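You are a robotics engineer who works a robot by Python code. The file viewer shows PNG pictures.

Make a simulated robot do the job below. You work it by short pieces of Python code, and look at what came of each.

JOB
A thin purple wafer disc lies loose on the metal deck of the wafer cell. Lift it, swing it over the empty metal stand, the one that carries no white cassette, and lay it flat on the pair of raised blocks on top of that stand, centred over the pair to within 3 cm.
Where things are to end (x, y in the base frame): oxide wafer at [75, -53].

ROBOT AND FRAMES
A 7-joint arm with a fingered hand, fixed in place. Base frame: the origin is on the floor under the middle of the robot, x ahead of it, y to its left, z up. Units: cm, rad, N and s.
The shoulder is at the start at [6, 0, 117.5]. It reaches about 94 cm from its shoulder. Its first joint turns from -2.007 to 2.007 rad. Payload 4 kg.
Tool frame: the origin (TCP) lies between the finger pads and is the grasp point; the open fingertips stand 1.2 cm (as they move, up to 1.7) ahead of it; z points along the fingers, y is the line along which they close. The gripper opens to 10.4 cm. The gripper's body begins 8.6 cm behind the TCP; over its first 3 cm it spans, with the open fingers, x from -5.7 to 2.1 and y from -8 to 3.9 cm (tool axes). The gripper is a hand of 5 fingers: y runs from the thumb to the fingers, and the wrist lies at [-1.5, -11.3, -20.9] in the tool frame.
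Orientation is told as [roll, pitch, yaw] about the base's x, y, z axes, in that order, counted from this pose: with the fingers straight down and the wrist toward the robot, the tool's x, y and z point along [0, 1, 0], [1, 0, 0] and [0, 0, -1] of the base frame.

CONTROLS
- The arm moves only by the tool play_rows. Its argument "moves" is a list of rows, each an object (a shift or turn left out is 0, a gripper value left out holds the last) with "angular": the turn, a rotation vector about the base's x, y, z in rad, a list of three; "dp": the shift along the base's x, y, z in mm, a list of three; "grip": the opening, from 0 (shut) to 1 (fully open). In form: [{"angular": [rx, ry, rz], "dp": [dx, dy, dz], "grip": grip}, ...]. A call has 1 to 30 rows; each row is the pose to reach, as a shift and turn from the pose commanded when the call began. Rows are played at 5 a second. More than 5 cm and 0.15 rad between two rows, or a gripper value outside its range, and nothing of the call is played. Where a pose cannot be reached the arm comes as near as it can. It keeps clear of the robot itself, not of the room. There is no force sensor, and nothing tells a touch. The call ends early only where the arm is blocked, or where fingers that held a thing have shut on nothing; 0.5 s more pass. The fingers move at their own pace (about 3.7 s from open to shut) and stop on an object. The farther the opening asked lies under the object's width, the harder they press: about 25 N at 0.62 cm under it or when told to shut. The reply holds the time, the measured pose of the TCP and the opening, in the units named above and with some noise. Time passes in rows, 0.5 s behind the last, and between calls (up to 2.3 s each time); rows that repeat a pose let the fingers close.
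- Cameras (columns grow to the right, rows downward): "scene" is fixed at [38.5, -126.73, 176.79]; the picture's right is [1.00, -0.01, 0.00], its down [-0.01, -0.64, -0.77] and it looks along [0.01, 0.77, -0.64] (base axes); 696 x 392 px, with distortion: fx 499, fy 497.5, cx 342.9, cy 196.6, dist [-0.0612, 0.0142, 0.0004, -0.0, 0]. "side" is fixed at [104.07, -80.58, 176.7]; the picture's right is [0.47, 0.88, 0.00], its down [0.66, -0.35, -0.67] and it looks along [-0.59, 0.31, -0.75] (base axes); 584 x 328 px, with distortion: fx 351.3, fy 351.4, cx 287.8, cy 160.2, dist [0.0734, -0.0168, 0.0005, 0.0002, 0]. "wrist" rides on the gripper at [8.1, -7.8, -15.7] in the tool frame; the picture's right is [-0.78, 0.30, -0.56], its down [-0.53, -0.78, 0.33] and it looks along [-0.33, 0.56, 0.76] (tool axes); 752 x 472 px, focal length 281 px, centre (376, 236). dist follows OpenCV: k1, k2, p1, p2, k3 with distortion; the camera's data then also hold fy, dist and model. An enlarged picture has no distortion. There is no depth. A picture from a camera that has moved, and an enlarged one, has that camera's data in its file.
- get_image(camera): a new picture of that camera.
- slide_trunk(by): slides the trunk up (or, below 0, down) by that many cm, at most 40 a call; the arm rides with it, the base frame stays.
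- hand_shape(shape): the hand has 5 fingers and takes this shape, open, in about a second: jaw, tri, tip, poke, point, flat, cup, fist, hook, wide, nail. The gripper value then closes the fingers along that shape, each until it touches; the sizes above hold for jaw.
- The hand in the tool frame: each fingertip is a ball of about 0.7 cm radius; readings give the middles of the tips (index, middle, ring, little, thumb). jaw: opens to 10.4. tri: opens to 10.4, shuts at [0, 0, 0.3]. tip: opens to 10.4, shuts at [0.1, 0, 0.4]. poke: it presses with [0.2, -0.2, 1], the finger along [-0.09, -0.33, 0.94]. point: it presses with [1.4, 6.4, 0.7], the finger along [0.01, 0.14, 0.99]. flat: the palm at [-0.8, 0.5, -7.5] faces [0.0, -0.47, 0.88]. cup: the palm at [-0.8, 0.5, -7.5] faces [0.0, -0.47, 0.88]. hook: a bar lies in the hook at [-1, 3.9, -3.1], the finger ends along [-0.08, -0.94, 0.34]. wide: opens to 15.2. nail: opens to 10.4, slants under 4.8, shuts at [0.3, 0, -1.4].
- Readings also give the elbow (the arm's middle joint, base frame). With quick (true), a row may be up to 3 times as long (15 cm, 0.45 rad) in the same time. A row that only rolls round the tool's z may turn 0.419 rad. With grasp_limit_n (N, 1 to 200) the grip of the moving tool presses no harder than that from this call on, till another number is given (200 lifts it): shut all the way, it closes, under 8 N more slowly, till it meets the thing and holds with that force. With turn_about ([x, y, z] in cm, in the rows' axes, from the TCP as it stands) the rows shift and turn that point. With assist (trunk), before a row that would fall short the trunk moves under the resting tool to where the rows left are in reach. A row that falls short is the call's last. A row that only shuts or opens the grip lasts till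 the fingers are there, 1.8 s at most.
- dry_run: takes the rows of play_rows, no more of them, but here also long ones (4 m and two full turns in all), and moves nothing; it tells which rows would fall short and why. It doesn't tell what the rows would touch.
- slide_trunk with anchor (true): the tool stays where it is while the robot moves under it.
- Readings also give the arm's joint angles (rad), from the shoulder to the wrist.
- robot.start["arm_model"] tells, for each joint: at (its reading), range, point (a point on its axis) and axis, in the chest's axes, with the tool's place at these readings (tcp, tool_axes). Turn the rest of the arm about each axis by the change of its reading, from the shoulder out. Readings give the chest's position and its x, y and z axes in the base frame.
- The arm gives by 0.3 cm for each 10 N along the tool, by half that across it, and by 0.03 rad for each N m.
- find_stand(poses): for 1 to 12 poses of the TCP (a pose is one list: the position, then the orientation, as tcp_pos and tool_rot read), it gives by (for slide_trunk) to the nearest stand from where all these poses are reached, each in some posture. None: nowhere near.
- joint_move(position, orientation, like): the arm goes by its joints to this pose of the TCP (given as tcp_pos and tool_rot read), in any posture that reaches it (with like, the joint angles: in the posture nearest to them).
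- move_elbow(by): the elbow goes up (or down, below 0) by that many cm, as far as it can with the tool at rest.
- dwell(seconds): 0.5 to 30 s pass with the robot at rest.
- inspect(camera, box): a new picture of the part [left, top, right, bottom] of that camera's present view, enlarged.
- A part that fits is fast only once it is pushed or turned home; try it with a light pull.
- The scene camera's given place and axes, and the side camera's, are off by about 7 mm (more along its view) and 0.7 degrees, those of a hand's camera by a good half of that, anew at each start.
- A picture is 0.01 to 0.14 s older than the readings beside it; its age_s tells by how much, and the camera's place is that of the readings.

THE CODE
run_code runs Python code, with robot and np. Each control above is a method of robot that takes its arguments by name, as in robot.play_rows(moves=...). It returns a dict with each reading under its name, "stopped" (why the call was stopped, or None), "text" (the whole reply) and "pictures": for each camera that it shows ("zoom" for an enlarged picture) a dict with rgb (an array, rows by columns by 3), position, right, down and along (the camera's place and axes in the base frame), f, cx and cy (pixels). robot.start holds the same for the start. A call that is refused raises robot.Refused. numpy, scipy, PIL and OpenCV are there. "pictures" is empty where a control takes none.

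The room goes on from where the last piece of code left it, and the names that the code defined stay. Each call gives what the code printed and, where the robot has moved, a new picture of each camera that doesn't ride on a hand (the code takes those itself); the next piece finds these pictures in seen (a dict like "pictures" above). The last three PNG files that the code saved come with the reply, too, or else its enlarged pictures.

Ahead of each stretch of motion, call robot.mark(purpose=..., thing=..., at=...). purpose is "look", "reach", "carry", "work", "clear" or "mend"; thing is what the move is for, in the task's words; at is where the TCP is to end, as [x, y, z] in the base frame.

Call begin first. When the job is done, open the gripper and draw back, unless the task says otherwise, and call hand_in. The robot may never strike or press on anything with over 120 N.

Request:
begin()

```text
The code runs in /workdir/runs/start0.
time_s: 0.0
tcp_pos: [-1.89, -47.98, 131.07]
tool_rot: [-0.001, 0.001, 0.001]
finger_gap: 10.39
shape: jaw
fingertips: [[0.61, 5.78, 0.33], [-1.11, 5.93, 0.35], [-2.82, 5.89, 0.04], [-4.22, 5.64, -1.94], [0.05, -5.83, 0.23]]
joint angles: [1.775, 0.564, -0.325, 0.887, 0.796, 1.957, -1.862]
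elbow: [2.26, -18.15, 146.8]
trunk travel left (down, up): [-75.5, 23.5]
chest position: [-0.04, -0.13, 117.53]
chest axes: [[1.0, 0.0, 0.0005], [0.0, 1.0, 0.001], [-0.0005, -0.001, 1.0]]
at 0 s; pictures: scene, side
```

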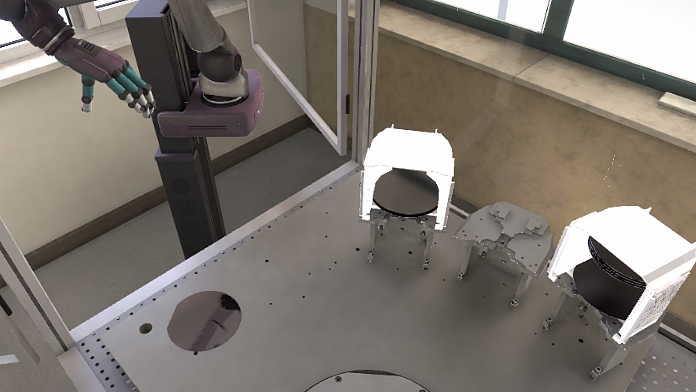

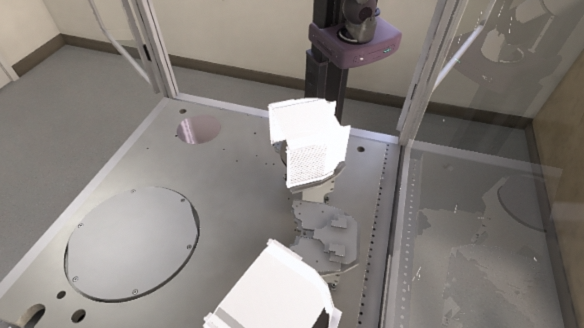

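```python
from PIL import Image
import cv2
print(robot.start.keys())
print(robot.start['arm_model'])
for k,v in robot.start['pictures'].items():
    print(k,{a:b for a,b in v.items() if a!='rgb'})
z1=robot.inspect(camera='scene',box=[140,275,270,365])
z2=robot.inspect(camera='side',box=[160,100,250,160])
z3=robot.inspect(camera='scene',box=[440,185,570,315])
for z in (z1,z2,z3):
    print({a:(b if a!='rgb' else b.shape) for a,b in z['pictures']['zoom'].items()})
```

```text
dict_keys(['stopped', 'text', 'time_s', 'tcp_pos', 'tool_rot', 'finger_gap', 'shape', 'fingertips', 'joint angles', 'elbow', 'trunk travel left (down, up)', 'chest position', 'chest axes', 'pictures', 'arm_model'])
{'at': [1.7757, 0.56409, -0.32533, 0.8868, 0.79517, 1.95634, -1.86157], 'range': [[-1.95477, 1.95477], [-0.31416, 2.70526], [-2.56563, 2.56563], [0.03491, 2.6529], [-2.86234, 2.86234], [-2.00713, 2.00713], [-3.00197, 3.00197]], 'point': [[6.05, 0.11, -9.99], [6.06, 0.12, 0.01], [4.92, -5.37, 8.89], [2.26, -18.17, 29.61], [-2.64, -28.12, 31.2], [-13.05, -49.25, 34.59], [-8.85, -49.25, 29.0]], 'axis': [[-0.0005, -0.001, -1.0], [0.9791, -0.2035, -0.0003], [-0.1084, -0.5226, 0.8456], [0.8726, -0.4575, -0.1709], [-0.4376, -0.8878, 0.1425], [0.7658, -0.2849, 0.5765], [0.6012, -0.0009, -0.7991]], 'slides': [False, False, False, False, False, False, False], 'tcp': [-1.73, -47.77, 13.66], 'tool_axes': [[-0.0009, 1.0, -0.0018], [1.0, 0.0009, -0.0008], [-0.0008, -0.0018, -1.0]]}
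scene {'position': array([  38.5 , -126.73,  176.79]), 'right': array([ 0.9999, -0.0147,  0.    ]), 'down': array([-0.0095, -0.6432, -0.7656]), 'along': array([ 0.0113,  0.7655, -0.6433]), 'f': 499.0, 'cx': 342.9, 'cy': 196.6, 'fy': 497.5, 'dist': array([-0.0612,  0.0142,  0.0004, -0.    ,  0.    ]), 'model': 'radial', 'age_s': 0.029}
wrist {'position': array([ -9.65, -39.81, 146.58]), 'right': array([ 0.296 , -0.7768,  0.5559]), 'down': array([-0.7762, -0.5347, -0.334 ]), 'along': array([ 0.5567, -0.3326, -0.7612]), 'f': 281.4, 'cx': 376.0, 'cy': 236.0, 'age_s': 0.033}
side {'position': array([104.07, -80.58, 176.7 ]), 'right': array([0.4661, 0.8847, 0.    ]), 'down': array([ 0.6599, -0.3476, -0.6661]), 'along': array([-0.5893,  0.3105, -0.7459]), 'f': 351.3, 'cx': 287.8, 'cy': 160.2, 'fy': 351.4, 'dist': array([ 0.0734, -0.0168,  0.0005,  0.0002,  0.    ]), 'model': 'radial', 'age_s': 0.047}
{'position': array([  38.5 , -126.73,  176.79]), 'right': array([ 0.9999, -0.0147,  0.    ]), 'down': array([-0.0095, -0.6432, -0.7656]), 'along': array([ 0.0113,  0.7655, -0.6433]), 'f': 2093.7, 'cx': 933.9, 'cy': -330.9, 'age_s': 0.029, 'rgb': (390, 696, 3)}
{'position': array([104.07, -80.58, 176.7 ]), 'right': array([0.4661, 0.8847, 0.    ]), 'down': array([ 0.6599, -0.3476, -0.6661]), 'along': array([-0.5893,  0.3105, -0.7459]), 'f': 1920.1, 'cx': 741.1, 'cy': 328.1, 'age_s': 0.047, 'rgb': (327, 584, 3)}
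{'position': array([  38.5 , -126.73,  176.79]), 'right': array([ 0.9999, -0.0147,  0.    ]), 'down': array([-0.0095, -0.6432, -0.7656]), 'along': array([ 0.0113,  0.7655, -0.6433]), 'f': 1468.3, 'cx': -134.6, 'cy': 34.6, 'age_s': 0.029, 'rgb': (390, 696, 3)}
at 0 s; pictures: 002_zoom.png, 003_zoom.png, 004_zoom.png
```

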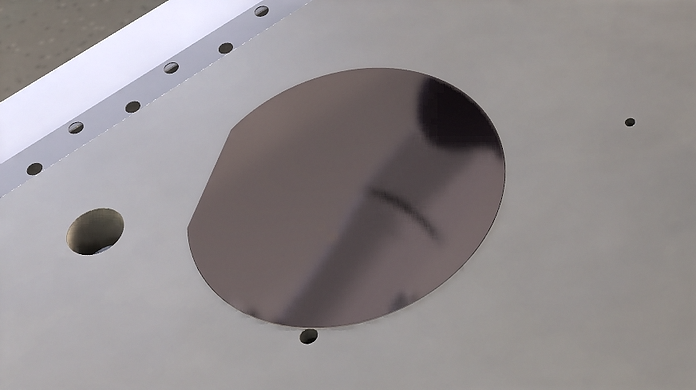

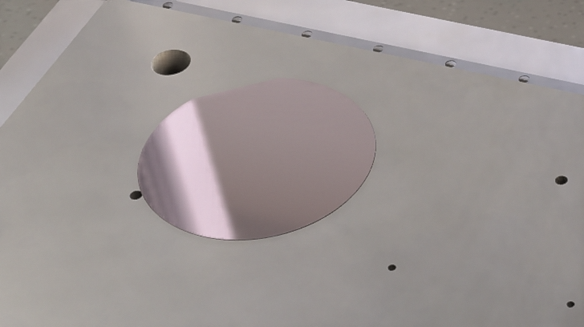

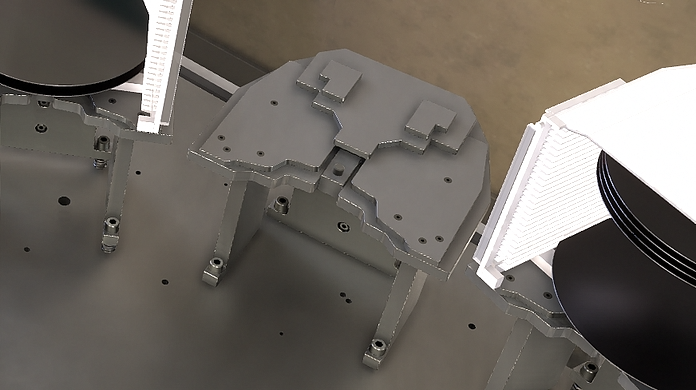

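```python
w0=robot.get_image(camera='wrist')['pictures']['wrist']
Image.fromarray(w0['rgb']).save('w0.png')
z4=robot.inspect(camera='side',box=[280,190,380,290])
Image.fromarray(z4['pictures']['zoom']['rgb']).resize((1168,654),Image.LANCZOS).save('z4.png')
sc=robot.get_image(camera='scene')['pictures']['scene']; sd=robot.get_image(camera='side')['pictures']['side']
Image.fromarray(sd['rgb']).resize((1168,656),Image.LANCZOS).save('sd.png')
print({a:(b if a!='rgb' else b.shape) for a,b in z4['pictures']['zoom'].items()})
```

```text
{'position': array([104.07, -80.58, 176.7 ]), 'right': array([0.4661, 0.8847, 0.    ]), 'down': array([ 0.6599, -0.3476, -0.6661]), 'along': array([-0.5893,  0.3105, -0.7459]), 'f': 1163.4, 'cx': 153.0, 'cy': -98.2, 'age_s': 0.047, 'rgb': (327, 584, 3)}
at 0 s; pictures: w0.png, z4.png, sd.png
```

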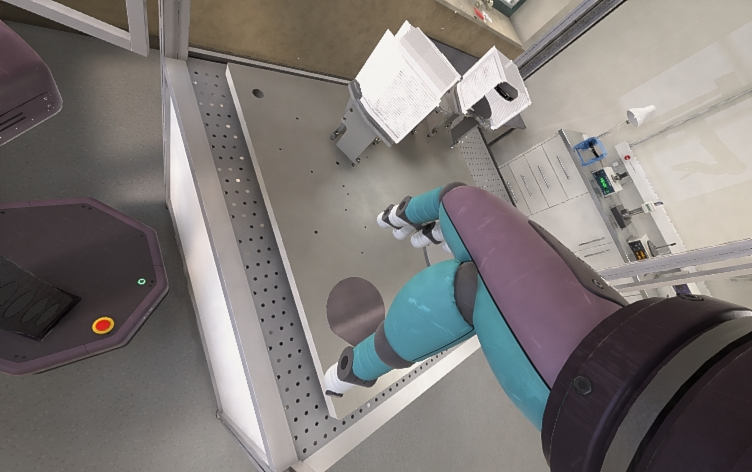

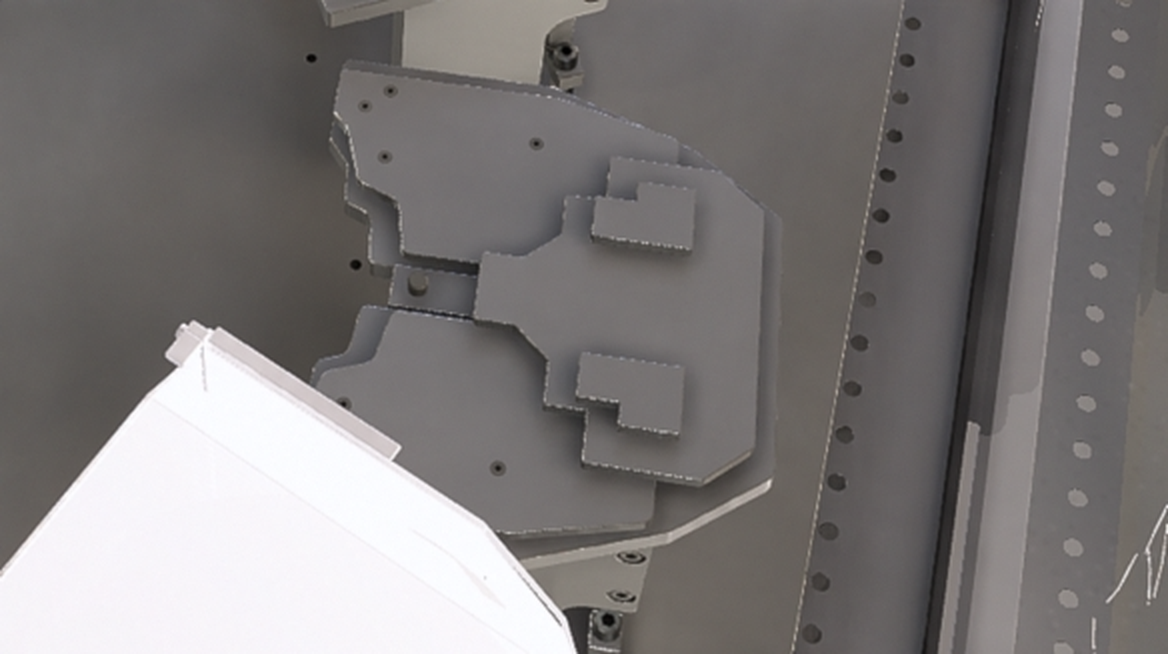

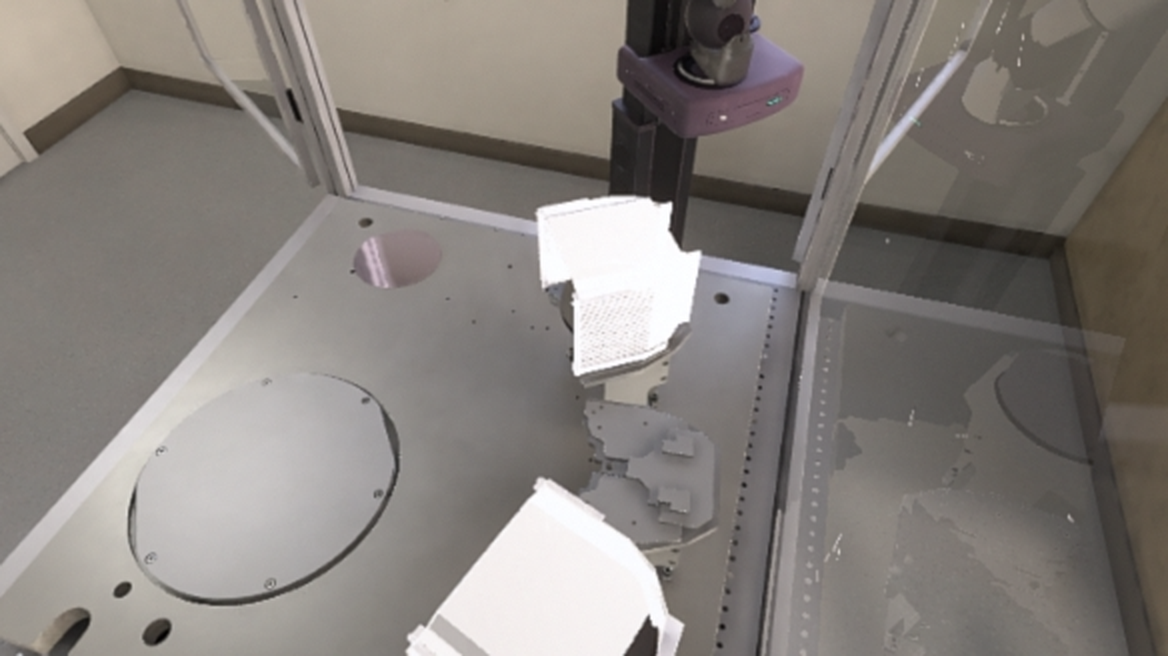

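```python
def ray(c,u,v):
    f=c['f']; fy=c.get('fy',f)
    if 'dist' in c:
        K=np.array([[f,0,c['cx']],[0,fy,c['cy']],[0,0,1]])
        x,y=cv2.undistortPoints(np.array([[[u,v]]],float),K,np.array(c['dist'],float))[0,0]
    else: x,y=(u-c['cx'])/f,(v-c['cy'])/fy
    d=np.array(c['along'])+x*np.array(c['right'])+y*np.array(c['down'])
    return np.array(c['position'],float),d/np.linalg.norm(d)
def tri(*obs):
    A=np.zeros((3,3));b=np.zeros(3);rs=[ray(*o) for o in obs]
    for p,d in rs:
        M=np.eye(3)-np.outer(d,d);A+=M;b+=M@p
    X=np.linalg.solve(A,b)
    return X.round(2),[round(float(np.linalg.norm(np.cross(X-p,d))),2) for p,d in rs]
def onz(c,u,v,z):
    p,d=ray(c,u,v);return p+d*(z-p[2])/d[2]
def proj(c,X):
    X=np.atleast_2d(X)-c['position']
    x=X@c['right']/(X@c['along']);y=X@c['down']/(X@c['along'])
    if 'dist' in c:
        k1,k2,p1,p2,k3=c['dist'];r=x*x+y*y;s=1+k1*r+k2*r*r+k3*r**3
        x,y=x*s+2*p1*x*y+p2*(r+2*x*x),y*s+p1*(r+2*y*y)+2*p2*x*y
    return np.c_[c['f']*x+c['cx'],c.get('fy',c['f'])*y+c['cy']]
Z1,Z2,Z3,Z4=[z['pictures']['zoom'] for z in (z1,z2,z3,z4)]
print('big hole',tri((Z1,95,231),(Z2,170.5,62)))
print('small hole',tri((Z1,308,336),(Z2,136,195)))
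print('hole',tri((Z1,630,122),(Z2,392,267)))
print('block L',tri((Z3,331,59),(Z4,694/2,188/2)),tri((Z3,362,72),(Z4,692/2,248/2)),tri((Z3,343,98),(Z4,593/2,236/2)))
print('block R',tri((Z3,425,99),(Z4,684/2,366/2)),tri((Z3,457,112),(Z4,680/2,433/2)),tri((Z3,406,125),(Z4,581/2,352/2)))
print('screws',tri((Z3,274,102),(Z4,536/2,144/2)),tri((Z3,448,180),(Z4,498/2,467/2)),tri((Z3,261,153),(Z4,385/2,157/2)))
zw=robot.inspect(camera='wrist',box=[290,215,410,375])
print({a:(b if a!='rgb' else b.shape) for a,b in zw['pictures']['zoom'].items()})
```

```text
big hole (array([  0.33, -68.41,  94.01]), [0.07, 0.07])
small hole (array([ 11.35, -73.93,  93.78]), [0.06, 0.06])
hole (array([ 24.54, -62.2 ,  93.76]), [0.02, 0.02])
block L (array([ 72.36, -49.06, 109.04]), [0.15, 0.15]) (array([ 74.22, -50.38, 108.94]), [0.14, 0.14]) (array([ 72.23, -52.99, 108.86]), [0.11, 0.11])
block R (array([ 77.75, -53.11, 108.92]), [0.21, 0.21]) (array([ 79.57, -54.44, 108.86]), [0.15, 0.15]) (array([ 75.73, -55.69, 108.88]), [0.15, 0.15])
screws (array([ 67.78, -52.41, 108.02]), [0.11, 0.11]) (array([ 77.49, -59.8 , 107.83]), [0.17, 0.17]) (array([ 65.78, -57.35, 108.  ]), [0.12, 0.12])
{'position': array([ -9.65, -39.81, 146.58]), 'right': array([ 0.296 , -0.7768,  0.5559]), 'down': array([-0.7762, -0.5347, -0.334 ]), 'along': array([ 0.5567, -0.3326, -0.7612]), 'f': 830.1, 'cx': 452.7, 'cy': 61.9, 'age_s': 0.033, 'rgb': (472, 752, 3)}
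at 0 s; pictures: 009_zoom.png
```

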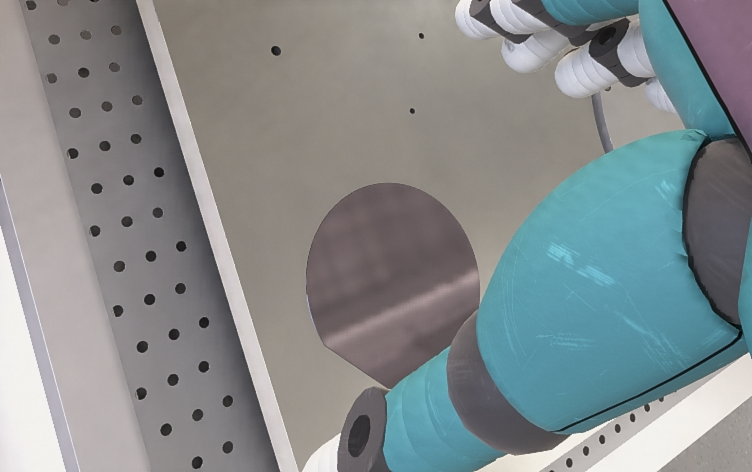

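```python
ZW=zw['pictures']['zoom']
def circ(P):
    P=np.array(P)[:,:2];A=np.c_[2*P,np.ones(len(P))];s=np.linalg.lstsq(A,(P**2).sum(1),rcond=None)[0]
    r=np.sqrt(s[2]+s[0]**2+s[1]**2);return s[:2].round(2),round(r,2),(np.linalg.norm(P-s[:2],axis=1)-r).round(2)
r1=[(232,130),(300,84),(378,68),(450,85),(505,165),(480,243),(400,306),(320,327),(240,308),(188,232)]
r2=[(137,175),(160,122),(295,79),(376,145),(340,203),(237,240),(165,221)]
rw=[(388,182),(330,209),(306,280),(324,345),(450,213),(479,290)]
for z in (93.5,93.9,94.3):
    print(z)
    for c,r in((Z1,r1),(Z2,r2),(ZW,rw)): print(circ([onz(c,*p,z) for p in r]))
print('flat',onz(Z1,232,130,93.9),onz(Z1,188,230,93.9))
print('hole',tri((Z1,630,122),(Z2,392,267),(ZW,412,111)), tri((Z1,630,122),(ZW,412,111)),tri((Z2,392,267),(ZW,412,111)))
print('hole',tri((Z2,561,180),(ZW,276,50)),tri((Z2,571,304),(ZW,421,36)))
a=robot.inspect(camera='scene',box=[170,320,240,360])
b=robot.inspect(camera='side',box=[170,110,230,150])
for n,p in(('a',a),('b',b)):
    im=p['pictures']['zoom']['rgb'];Image.fromarray(im).resize((im.shape[1]*2,im.shape[0]*2),Image.LANCZOS).save(n+'.png');print(p['pictures']['zoom']['f'])
```

```text
93.5
(array([ 11.45, -65.83]), np.float64(7.37), array([-0.02,  0.03,  0.  , -0.05,  0.02,  0.03, -0.05,  0.04, -0.04,
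        0.02]))
(array([ 11.11, -66.21]), np.float64(7.42), array([-0.03, -0.02,  0.  ,  0.08, -0.14,  0.07,  0.03]))
(array([ 10.26, -65.08]), np.float64(7.2), array([ 0.03,  0.02, -0.05,  0.02, -0.04,  0.01]))
93.9
(array([ 11.58, -66.12]), np.float64(7.33), array([-0.02,  0.03,  0.  , -0.05,  0.02,  0.03, -0.05,  0.04, -0.04,
        0.02]))
(array([ 11.56, -66.28]), np.float64(7.38), array([-0.03, -0.02,  0.  ,  0.08, -0.14,  0.07,  0.03]))
(array([ 10.11, -64.89]), np.float64(7.14), array([ 0.03,  0.02, -0.05,  0.02, -0.04,  0.01]))
94.3
(array([ 11.71, -66.42]), np.float64(7.3), array([-0.02,  0.03,  0.  , -0.05,  0.02,  0.03, -0.05,  0.04, -0.04,
        0.02]))
(array([ 12.01, -66.35]), np.float64(7.35), array([-0.03, -0.02,  0.  ,  0.08, -0.13,  0.07,  0.03]))
(array([  9.96, -64.7 ]), np.float64(7.09), array([ 0.03,  0.02, -0.05,  0.02, -0.04,  0.01]))
flat [  5.21464029 -62.52467133  93.9       ] [  4.55190756 -68.26323948  93.9       ]
hole (array([ 23.87, -61.7 ,  92.72]), [0.57, 0.38, 0.39]) (array([ 24.01, -61.49,  92.42]), [0.42, 0.42]) (array([ 23.47, -61.77,  92.57]), [0.17, 0.17])
hole (array([ 21.4 , -49.73,  92.72]), [0.1, 0.1]) (array([ 30.64, -56.65,  93.47]), [3.05, 3.05])
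4674.5
2880.1
at 0 s; pictures: a.png, b.png
```

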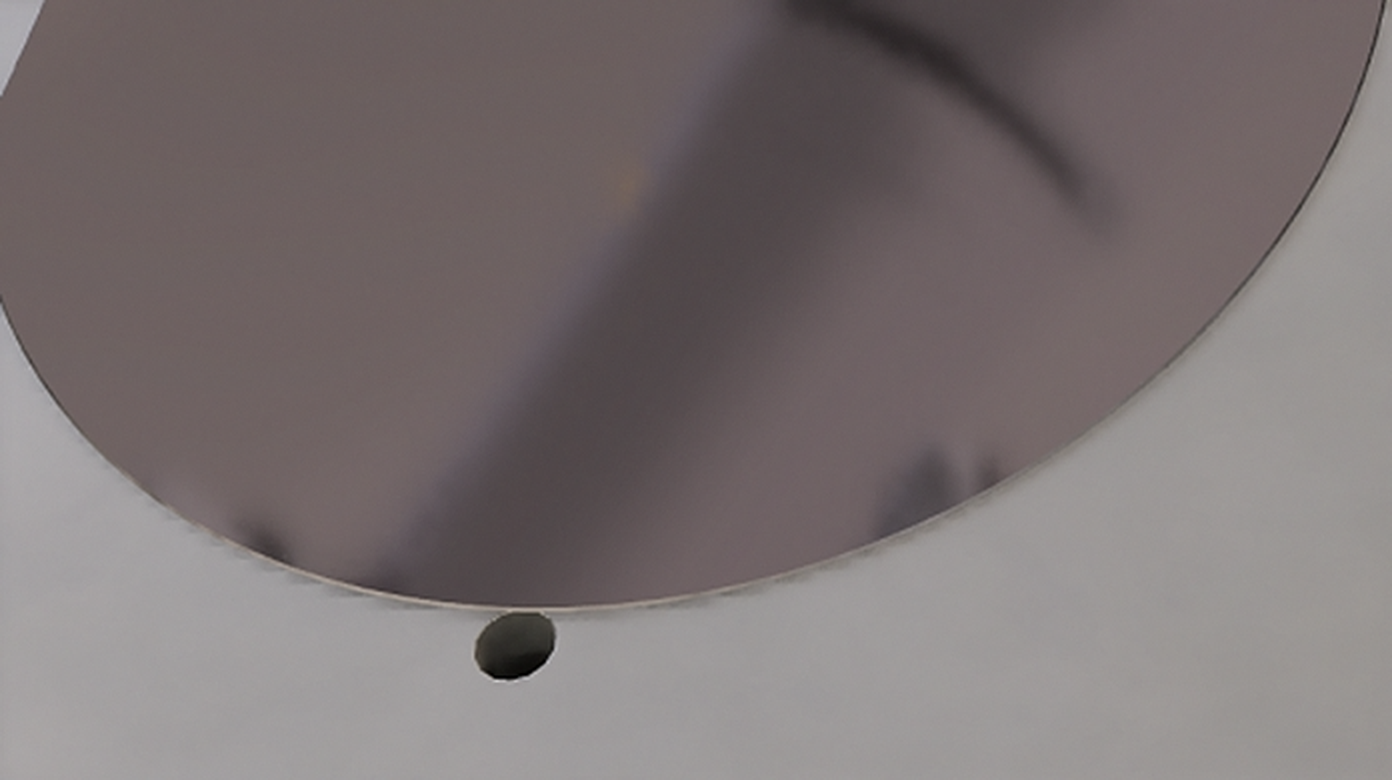

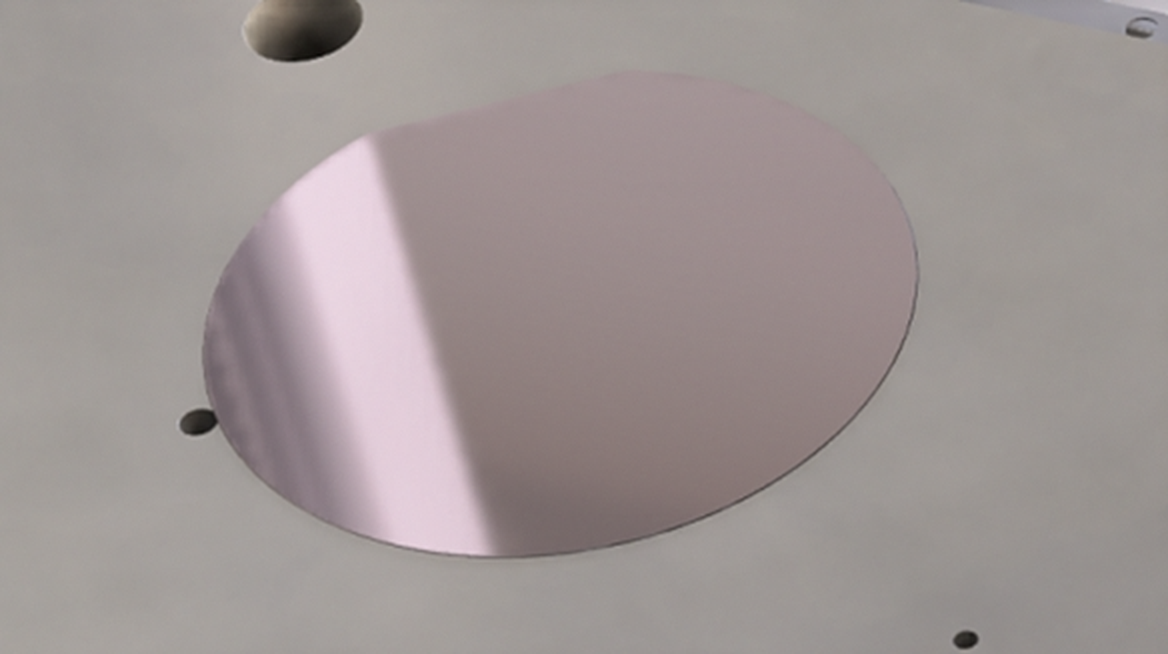

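```python
def zoom(cam,box,name,s=2):
    p=robot.inspect(camera=cam,box=box)['pictures']['zoom'];im=p['rgb']
    Image.fromarray(im).resize((int(im.shape[1]*s),int(im.shape[0]*s)),Image.LANCZOS).save(name+'.png');return p
E1=zoom('wrist',[200,300,440,470],'e1')
E2=zoom('scene',[40,270,240,392],'e2')
E3=zoom('scene',[50,40,190,125],'e3')
```

```text
at 0 s; pictures: e1.png, e2.png, e3.png
```

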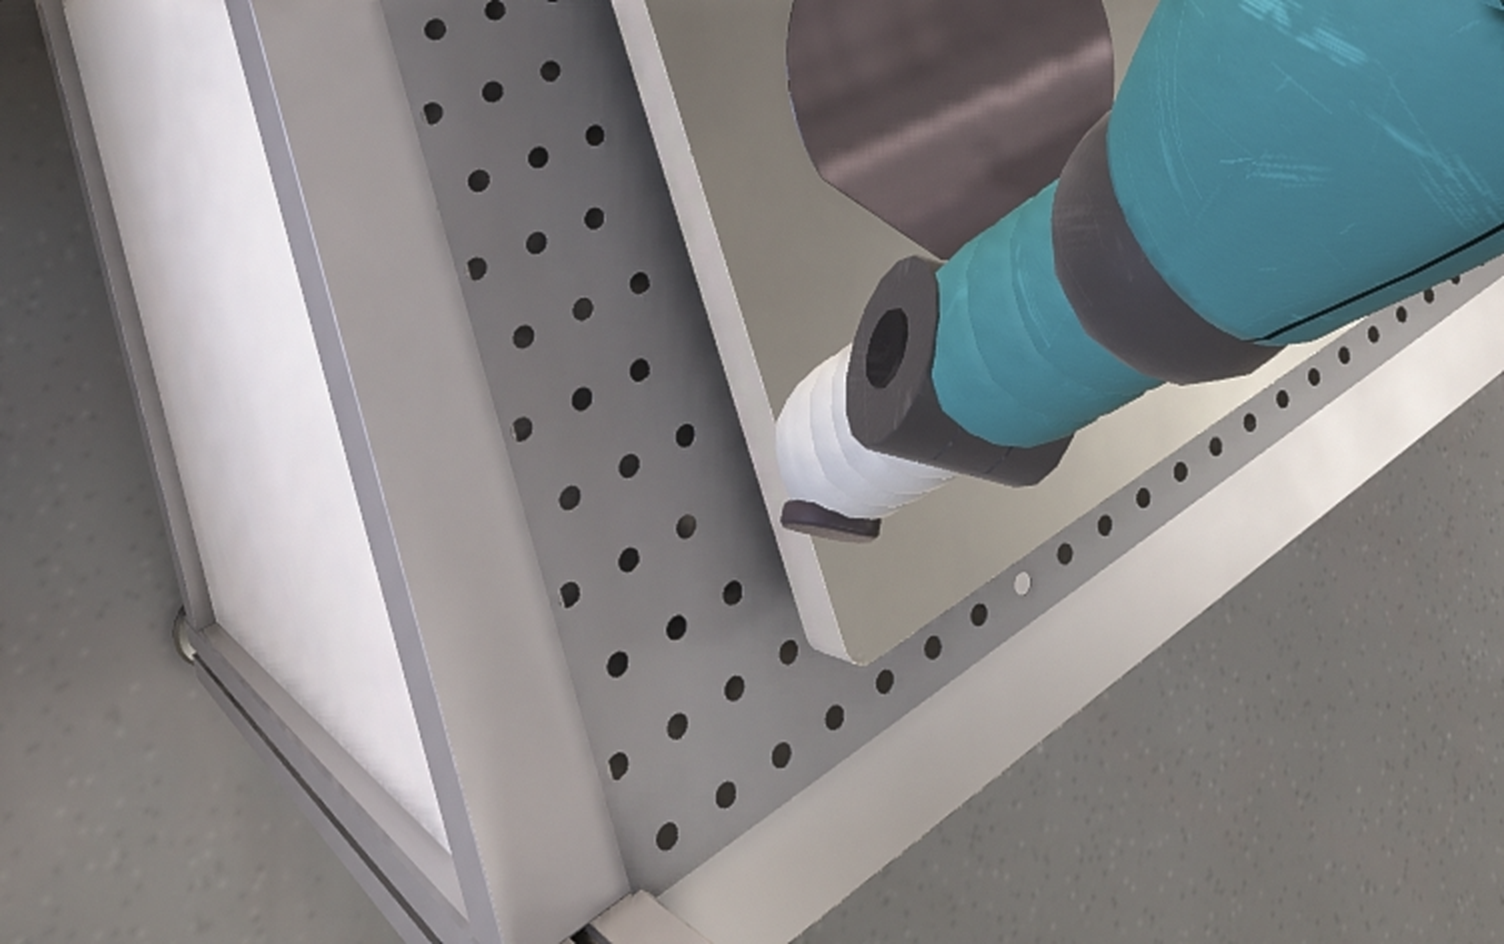

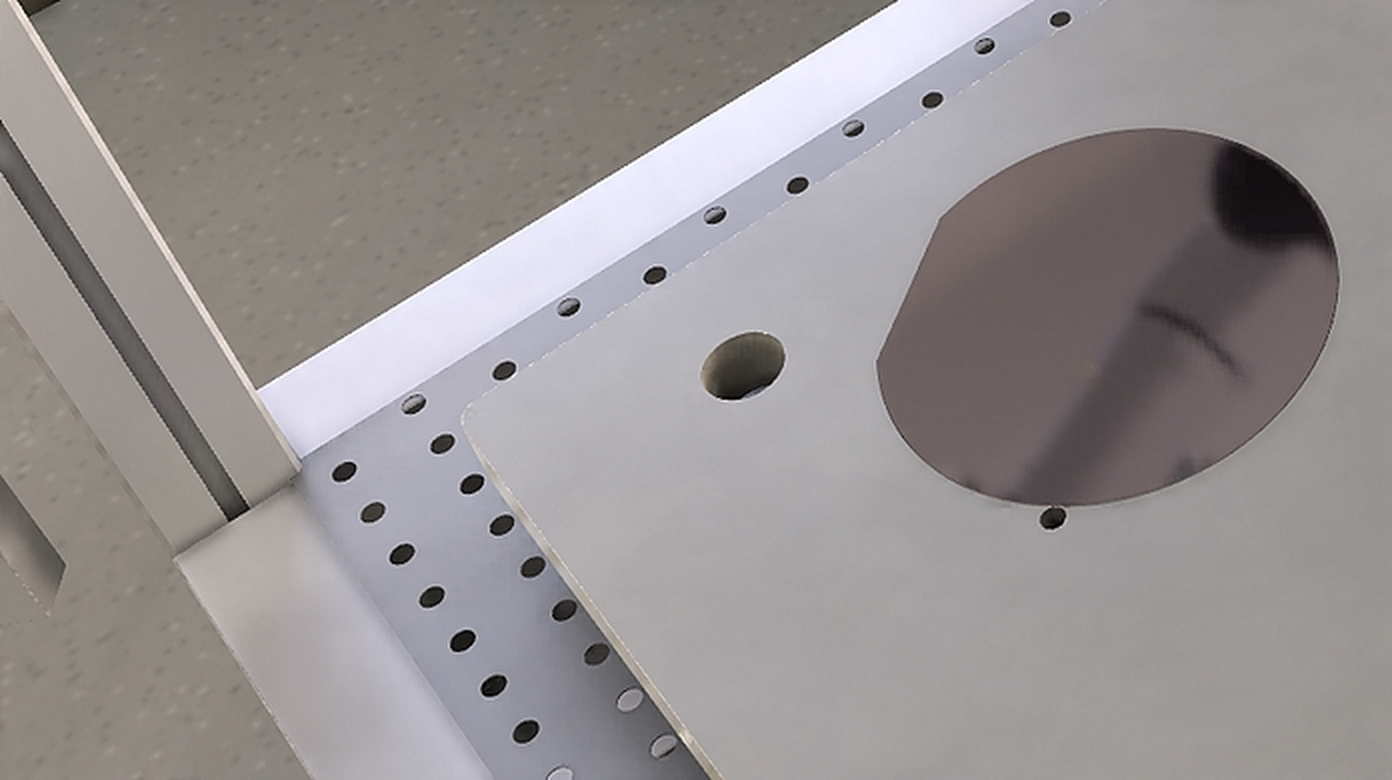

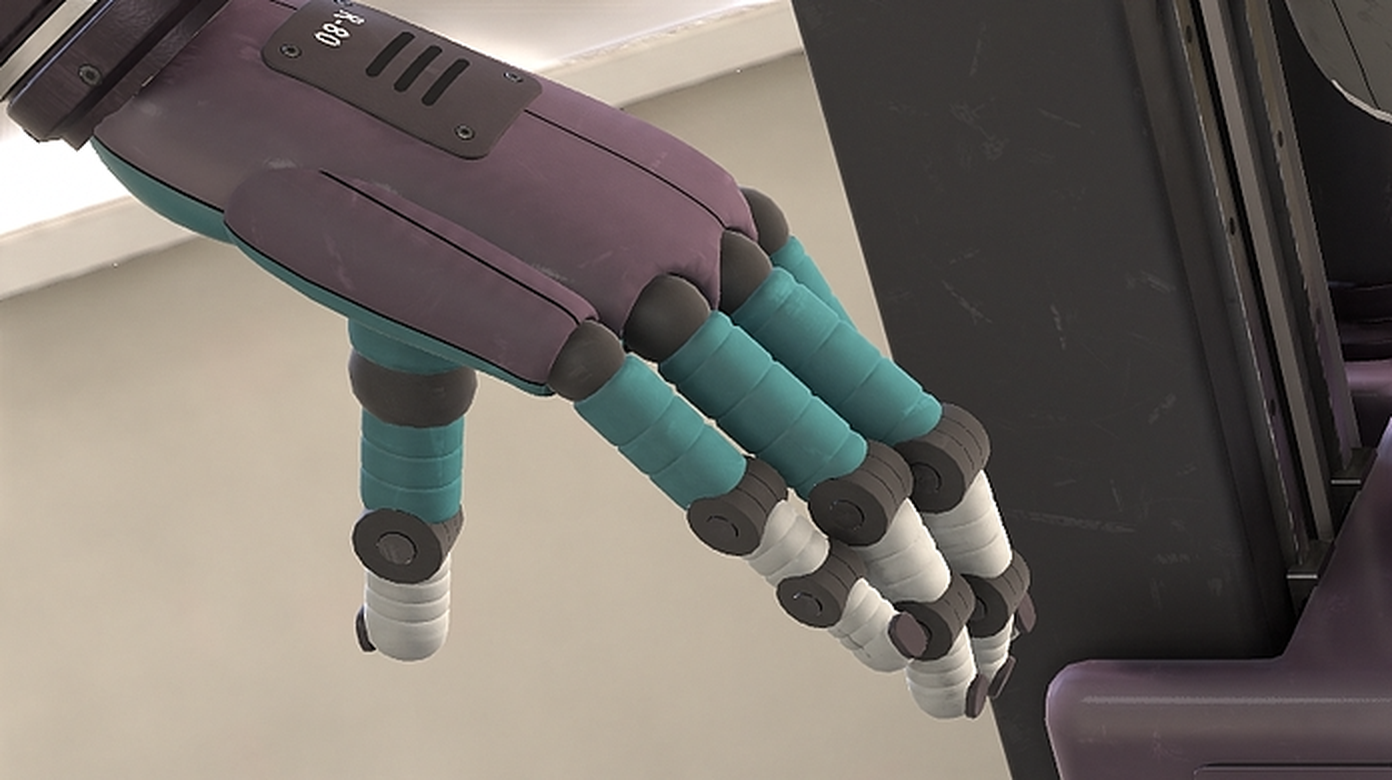

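```python
F1=zoom('wrist',[200,50,420,250],'f1')
F2=zoom('scene',[230,200,440,320],'f2')
F3=zoom('side',[200,90,410,210],'f3')
```

```text
at 0 s; pictures: f1.png, f2.png, f3.png
```

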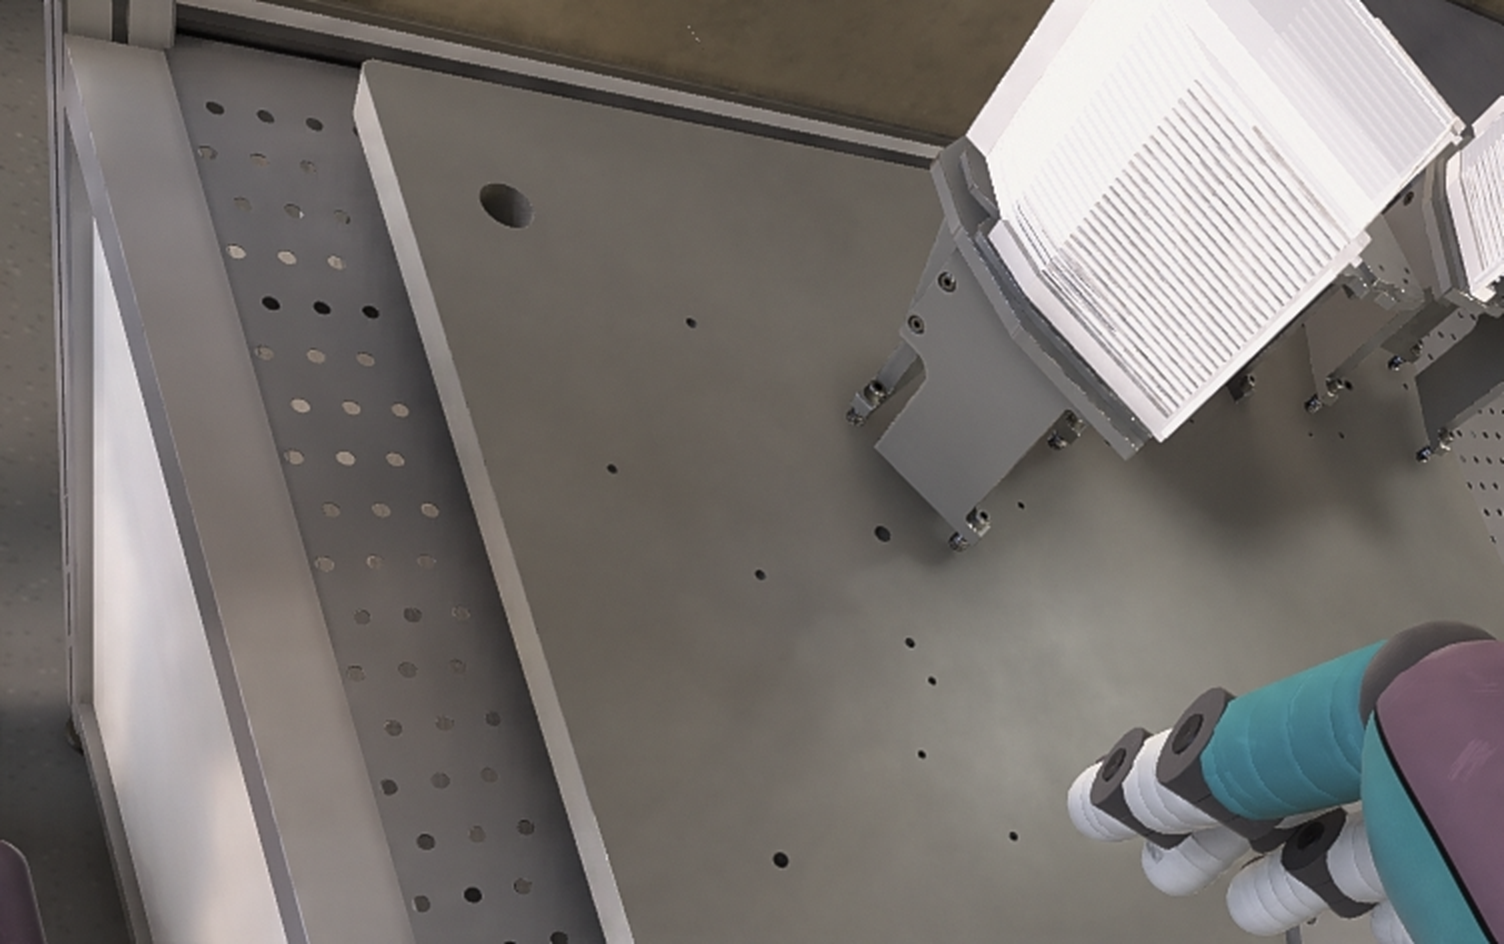

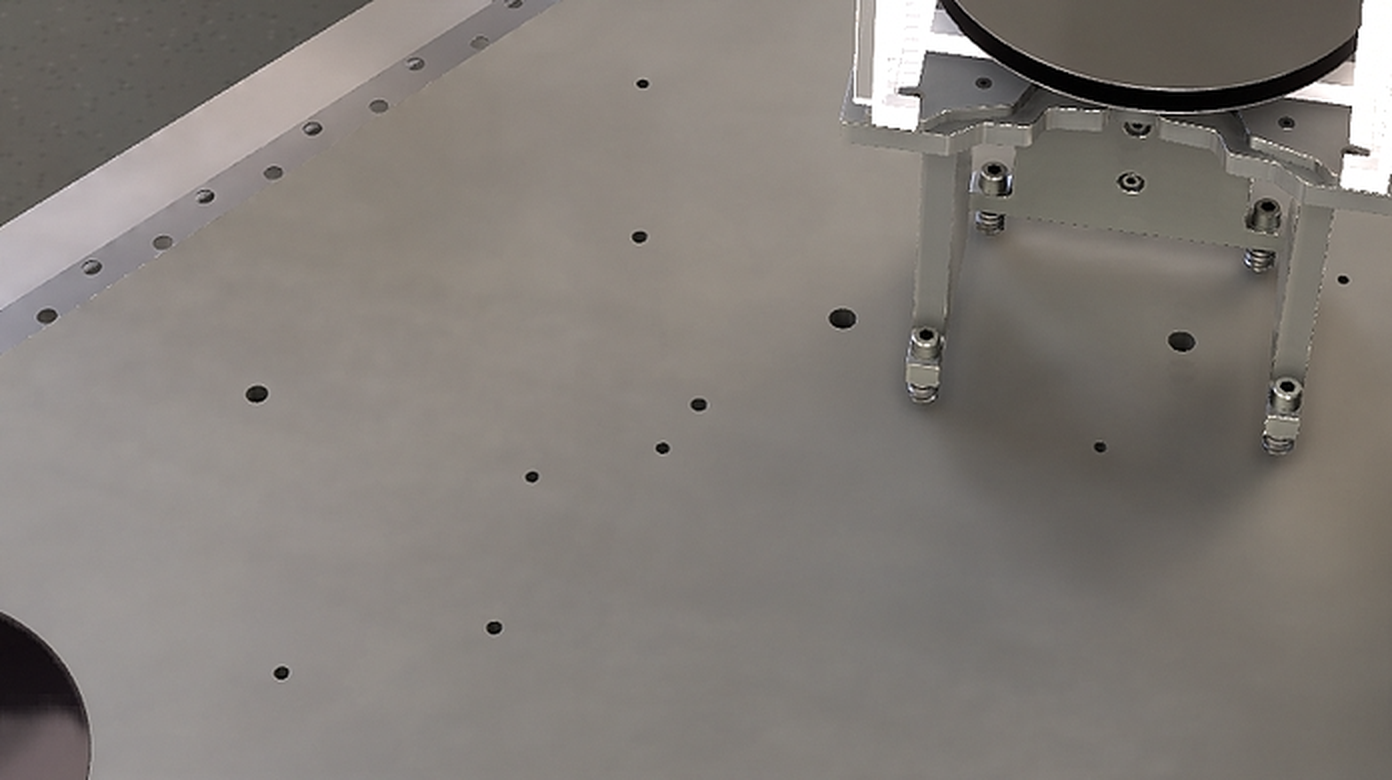

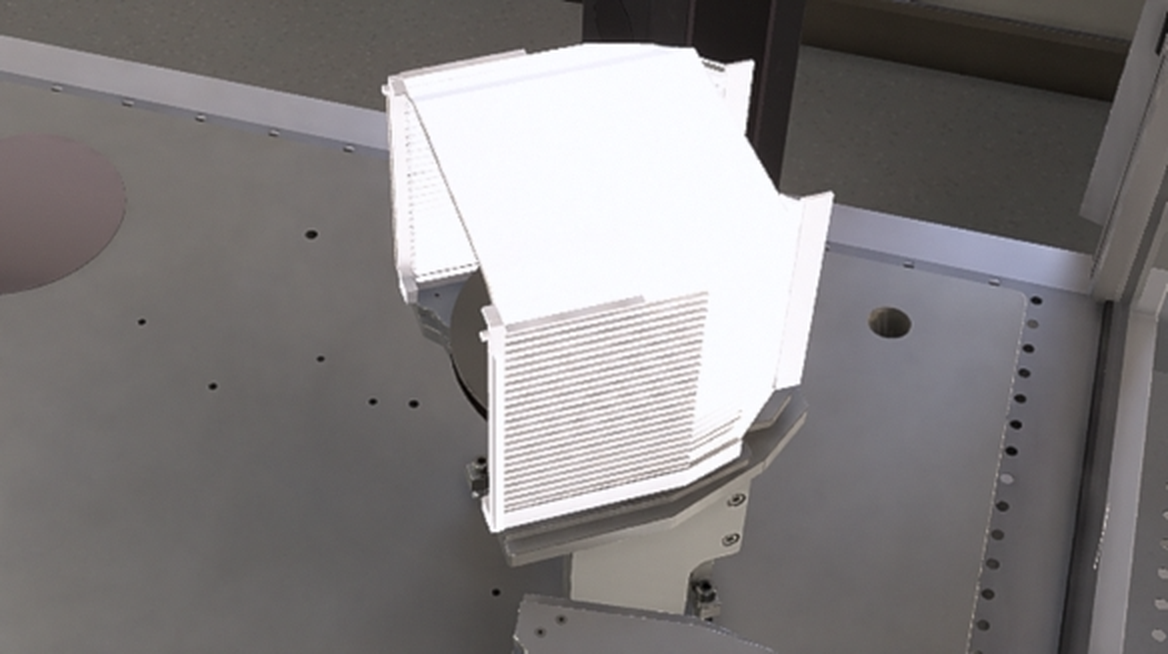

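```python
from scipy.optimize import least_squares
from scipy.spatial.transform import Rotation as Rot
R0=np.array([[0,1,0],[1,0,0],[0,0,-1.]]).T
def Rtool(rpy): return Rot.from_euler('xyz',rpy).as_matrix()@R0
def rpy_of(R): return Rot.from_matrix(R@R0.T).as_euler('xyz')
for c in (Z1,Z3,E2,E3,F2,sc): c['cam']=0
for c in (Z2,Z4,F3,sd): c['cam']=1
for c in (ZW,E1,F1,w0): c['cam']=2
h=lambda c,u,v:(c,u/2,v/2)
deck=[[(Z1,95,231),(Z2,170.5,62)],[(Z1,308,336),(Z2,136,195)],
 [(Z1,630,122),(Z2,392,267),(ZW,412,111)],
 [h(F1,781,859),h(F2,257,394),h(F3,311,234)],
 [h(F1,1013,836),h(F2,494,627),h(F3,213,386)],
 [h(F1,921,754),h(F2,532,477),h(F3,320,358)],
 [h(F1,932,681),h(F2,662,448),h(F3,373,401)],
 [h(F1,910,642),h(F2,699,404),h(F3,414,404)],
 [h(F1,760,574),h(F2,639,237)],[h(F1,612,468),h(F2,643,84)],[h(F1,882,534),h(F2,842,318)],
 [h(F1,506,205),h(F3,889,322)],[h(F1,1021,505),h(F2,1100,447)]]
pe=[((667,836),(344,471)),((726,794),(372,512)),((834,717),(432,596)),((933,647),(494,685)),((978,614),(526,731)),((618,765),(413,404)),((734,688),(472,483)),((617,664),(504,370)),((569,497),(655,274)),((523,336),(798,185)),((479,180),(932,100)),((435,29),(1060,19))]
perf=[[h(E1,*a),h(E2,*b)] for a,b in pe]+[[h(F1,214,107),h(F3,1036,300)]]
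blk=[[(Z3,331,59),h(Z4,694,188)],[(Z3,362,72),h(Z4,692,248)],[(Z3,343,98),h(Z4,593,236)],[(Z3,425,99),h(Z4,684,366)],[(Z3,457,112),h(Z4,680,433)],[(Z3,406,125),h(Z4,581,352)]]
scr=[[(Z3,274,102),h(Z4,536,144)],[(Z3,448,180),h(Z4,498,467)],[(Z3,261,153),h(Z4,385,157)]]
groups=[deck,perf,blk,scr]
def adj(c,q):
    R=Rot.from_rotvec(q[3:]).as_matrix();d=dict(c);d['position']=c['position']+q[:3]
    for k in('right','down','along'): d[k]=R@c[k]
    return d
pts=[(g,o) for g,G in enumerate(groups) for o in G]
x0=np.r_[np.zeros(18),[93,89,108,107],np.concatenate([tri(*o)[0][:2] for g,o in pts]),11,-65.5,7.5]
Rs=Rtool(robot.start['tool_rot']);Ps=np.array(robot.start['tcp_pos']);tips=np.array(robot.start['fingertips'])@Rs.T+Ps
def res(x,useR=True):
    Q=x[:18].reshape(3,6);zs=x[18:22];XY=x[22:-3].reshape(-1,2);r=[]
    for i,c in enumerate((sc,sd,w0)):
        s=1 if i<2 else .55
        r+=[Q[i,:3]@c['right']/(.4*s),Q[i,:3]@c['down']/(.4*s),Q[i,:3]@c['along']/(.8*s)]+list(Q[i,3:]/(.008*s))
    for (g,o),xy in zip(pts,XY):
        for c,u,v in o: r+=list((proj(adj(c,Q[c['cam']]),np.r_[xy,zs[g]])[0]-[u,v])/.8)
    for c,rr in((Z1,r1),(Z2,r2),(ZW,rw)):
        for p in rr: r.append((np.linalg.norm(onz(adj(c,Q[c['cam']]),*p,zs[0]+.07)[:2]-x[-3:-1])-x[-1])/.07)
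    r+=list((proj(adj(E3,Q[0]),tips[4])[0]-[407/2,622/2])/4)
    if useR: r.append((x[-1]-7.5)/.02)
    return np.array(r)
for useR in (False,True):
    S=least_squares(res,x0,args=(useR,),loss='soft_l1');x=S.x
    cov=np.linalg.inv(S.jac.T@S.jac)
    print(S.cost,x[:18].reshape(3,6).round(3),x[18:22].round(2),x[-3:].round(2),np.sqrt(np.diag(cov))[[18,20,-3,-2,-1]].round(2),np.abs(S.fun).max())
Q=x[:18].reshape(3,6)
print(x[22:-3].reshape(-1,2).round(2))
print(proj(adj(E3,Q[0]),tips)*2)
```

```text
12.489099341167826 [[-0.232 -0.264 -0.142 -0.005 -0.004  0.007]
 [-0.104  0.146 -0.365 -0.004 -0.005 -0.002]
 [-0.163  0.055  0.247 -0.002  0.001  0.001]] [ 91.85  86.13 107.7  106.73] [ 10.75 -66.01   7.46] [0.32 0.26 0.19 0.23 0.04] 2.5306198486943816
12.967087943861412 [[-0.156 -0.519  0.014 -0.005 -0.004  0.007]
 [ 0.234  0.025 -0.162 -0.004 -0.006 -0.003]
 [-0.22   0.124  0.285 -0.001  0.001  0.001]] [ 91.65  85.91 107.58 106.61] [ 10.75 -66.03   7.49] [0.25 0.23 0.18 0.23 0.02] 2.644446306569392
[[ -0.83 -68.23]
 [ 10.53 -73.91]
 [ 23.96 -61.96]
 [ 21.87 -49.79]
 [ 30.82 -60.16]
 [ 31.79 -53.67]
 [ 36.28 -52.38]
 [ 37.58 -50.34]
 [ 35.31 -41.96]
 [ 35.31 -33.44]
 [ 42.77 -46.17]
 [ 45.2  -22.05]
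 [ 51.62 -52.4 ]
 [-15.75 -68.41]
 [-14.18 -69.98]
 [-11.03 -73.09]
 [ -7.88 -76.23]
 [ -6.31 -77.79]
 [-14.38 -65.79]
 [-11.26 -68.89]
 [-11.77 -64.4 ]
 [ -7.78 -60.38]
 [ -3.79 -56.4 ]
 [  0.18 -52.43]
 [  4.16 -48.42]
 [ 44.02  -8.41]
 [ 72.52 -48.6 ]
 [ 74.41 -49.98]
 [ 72.41 -52.67]
 [ 78.   -52.75]
 [ 79.84 -54.13]
 [ 75.95 -55.39]
 [ 67.89 -52.05]
 [ 77.76 -59.59]
 [ 65.88 -57.06]]
[[982.53415661 613.68370284]
 [965.81418553 657.33679436]
 [935.07498992 687.73329084]
 [875.0770695  636.74804592]
 [406.17902934 623.36508796]]
at 0 s; pictures: none, as the robot has not moved
```

```python
A=lambda c:adj(c,Q[c['cam']])
s2=np.sqrt(.5)
def ab(P): P=np.array(P);return np.array([(P[0]+P[1])*s2,(P[0]-P[1])*s2,*P[2:]]).round(2)
def xy(a,b,z): return np.array([(a+b)*s2,(a-b)*s2,z])
ZD=91.7
print('wafer',ab([10.75,-66.03]),'goal',ab([75.19,-52.7]))
print('flat',ab(onz(A(Z1),232,130,ZD)),ab(onz(A(Z1),188,230,ZD)))
print('deck front edge',[ab(onz(A(E2),u/2,v/2,ZD)) for u,v in((480,395),(1100,2))],[ab(onz(A(E1),u/2,v/2,ZD)) for u,v in((648,20),(843,655))],ab(onz(A(F1),366/2,66/2,ZD)))
print('deck side edge',[ab(onz(A(E2),u/2,v/2,ZD)) for u,v in((470,440),(720,775))])
print('rail',[ab(onz(A(E2),u/2,v/2,86)) for u,v in((305,455),(1030,2),(262,388),(895,2))],[ab(onz(A(E1),u/2,v/2,86)) for u,v in((385,2),(625,885),(255,2),(500,935))])
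print('post',[ab(onz(A(E2),u/2,v/2,86)) for u,v in((175,560),(300,475))],[ab(onz(A(F1),u/2,v/2,86)) for u,v in((68,36),(170,50))])
# orthophoto in cell coordinates
def ortho(c,z,a0,a1,b0,b1,s):
    aa,bb=np.meshgrid(np.arange(a1,a0,-1/s),np.arange(b1,b0,-1/s))
    P=np.c_[(aa+bb).ravel()*s2,(aa-bb).ravel()*s2,np.full(aa.size,z)]
    uv=proj(c,P).astype(np.float32)
    im=cv2.remap(c['rgb'],uv[:,0].reshape(aa.shape),uv[:,1].reshape(aa.shape),cv2.INTER_CUBIC)
    for a in range(int(np.ceil(a0/5))*5,int(a1),5):
        u=int((a1-a)*s);cv2.line(im,(u,0),(u,12),(255,255,0));cv2.putText(im,str(a),(u,25),0,.4,(255,255,0))
    for b in range(int(np.ceil(b0/5))*5,int(b1),5):
        v=int((b1-b)*s);cv2.line(im,(0,v),(12,v),(255,255,0));cv2.putText(im,str(b),(14,v),0,.4,(255,255,0))
    return im
im=ortho(A(Z4),107.6,-5,32,72,110,22)
g=ab([75.19,-52.7]);cv2.circle(im,(int((32-g[0])*22),int((110-g[1])*22)),int(7.5*22),(255,0,255));Image.fromarray(im).save('o1.png')
G1=zoom('scene',[340,100,696,380],'g1')
G2=zoom('side',[180,80,480,328],'g2')
```

```text
wafer [-39.09  54.29] goal [15.9  90.43]
flat [-41.12  47.12  91.7 ] [-45.71  50.79  91.7 ]
deck front edge [array([-55.41,  42.67,  91.7 ]), array([-31.83,  42.62,  91.7 ])] [array([-33.67,  42.62,  91.7 ]), array([-55.68,  42.61,  91.7 ])] [23.49 42.76 91.7 ]
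deck side edge [array([-56.4 ,  44.06,  91.7 ]), array([-56.33,  60.15,  91.7 ])]
rail [array([-60.18,  35.75,  86.  ]), array([-31.68,  35.68,  86.  ]), array([-60.1 ,  32.04,  86.  ]), array([-35.4 ,  31.93,  86.  ])] [array([-29.84,  35.77,  86.  ]), array([-59.98,  35.54,  86.  ]), array([-28.53,  31.75,  86.  ]), array([-58.99,  31.64,  86.  ])]
post [array([-64.87,  36.66,  86.  ]), array([-60.62,  36.4 ,  86.  ])] [array([27.8 , 31.63, 86.  ]), array([28.11, 35.78, 86.  ])]
at 0 s; pictures: o1.png, g1.png, g2.png
```

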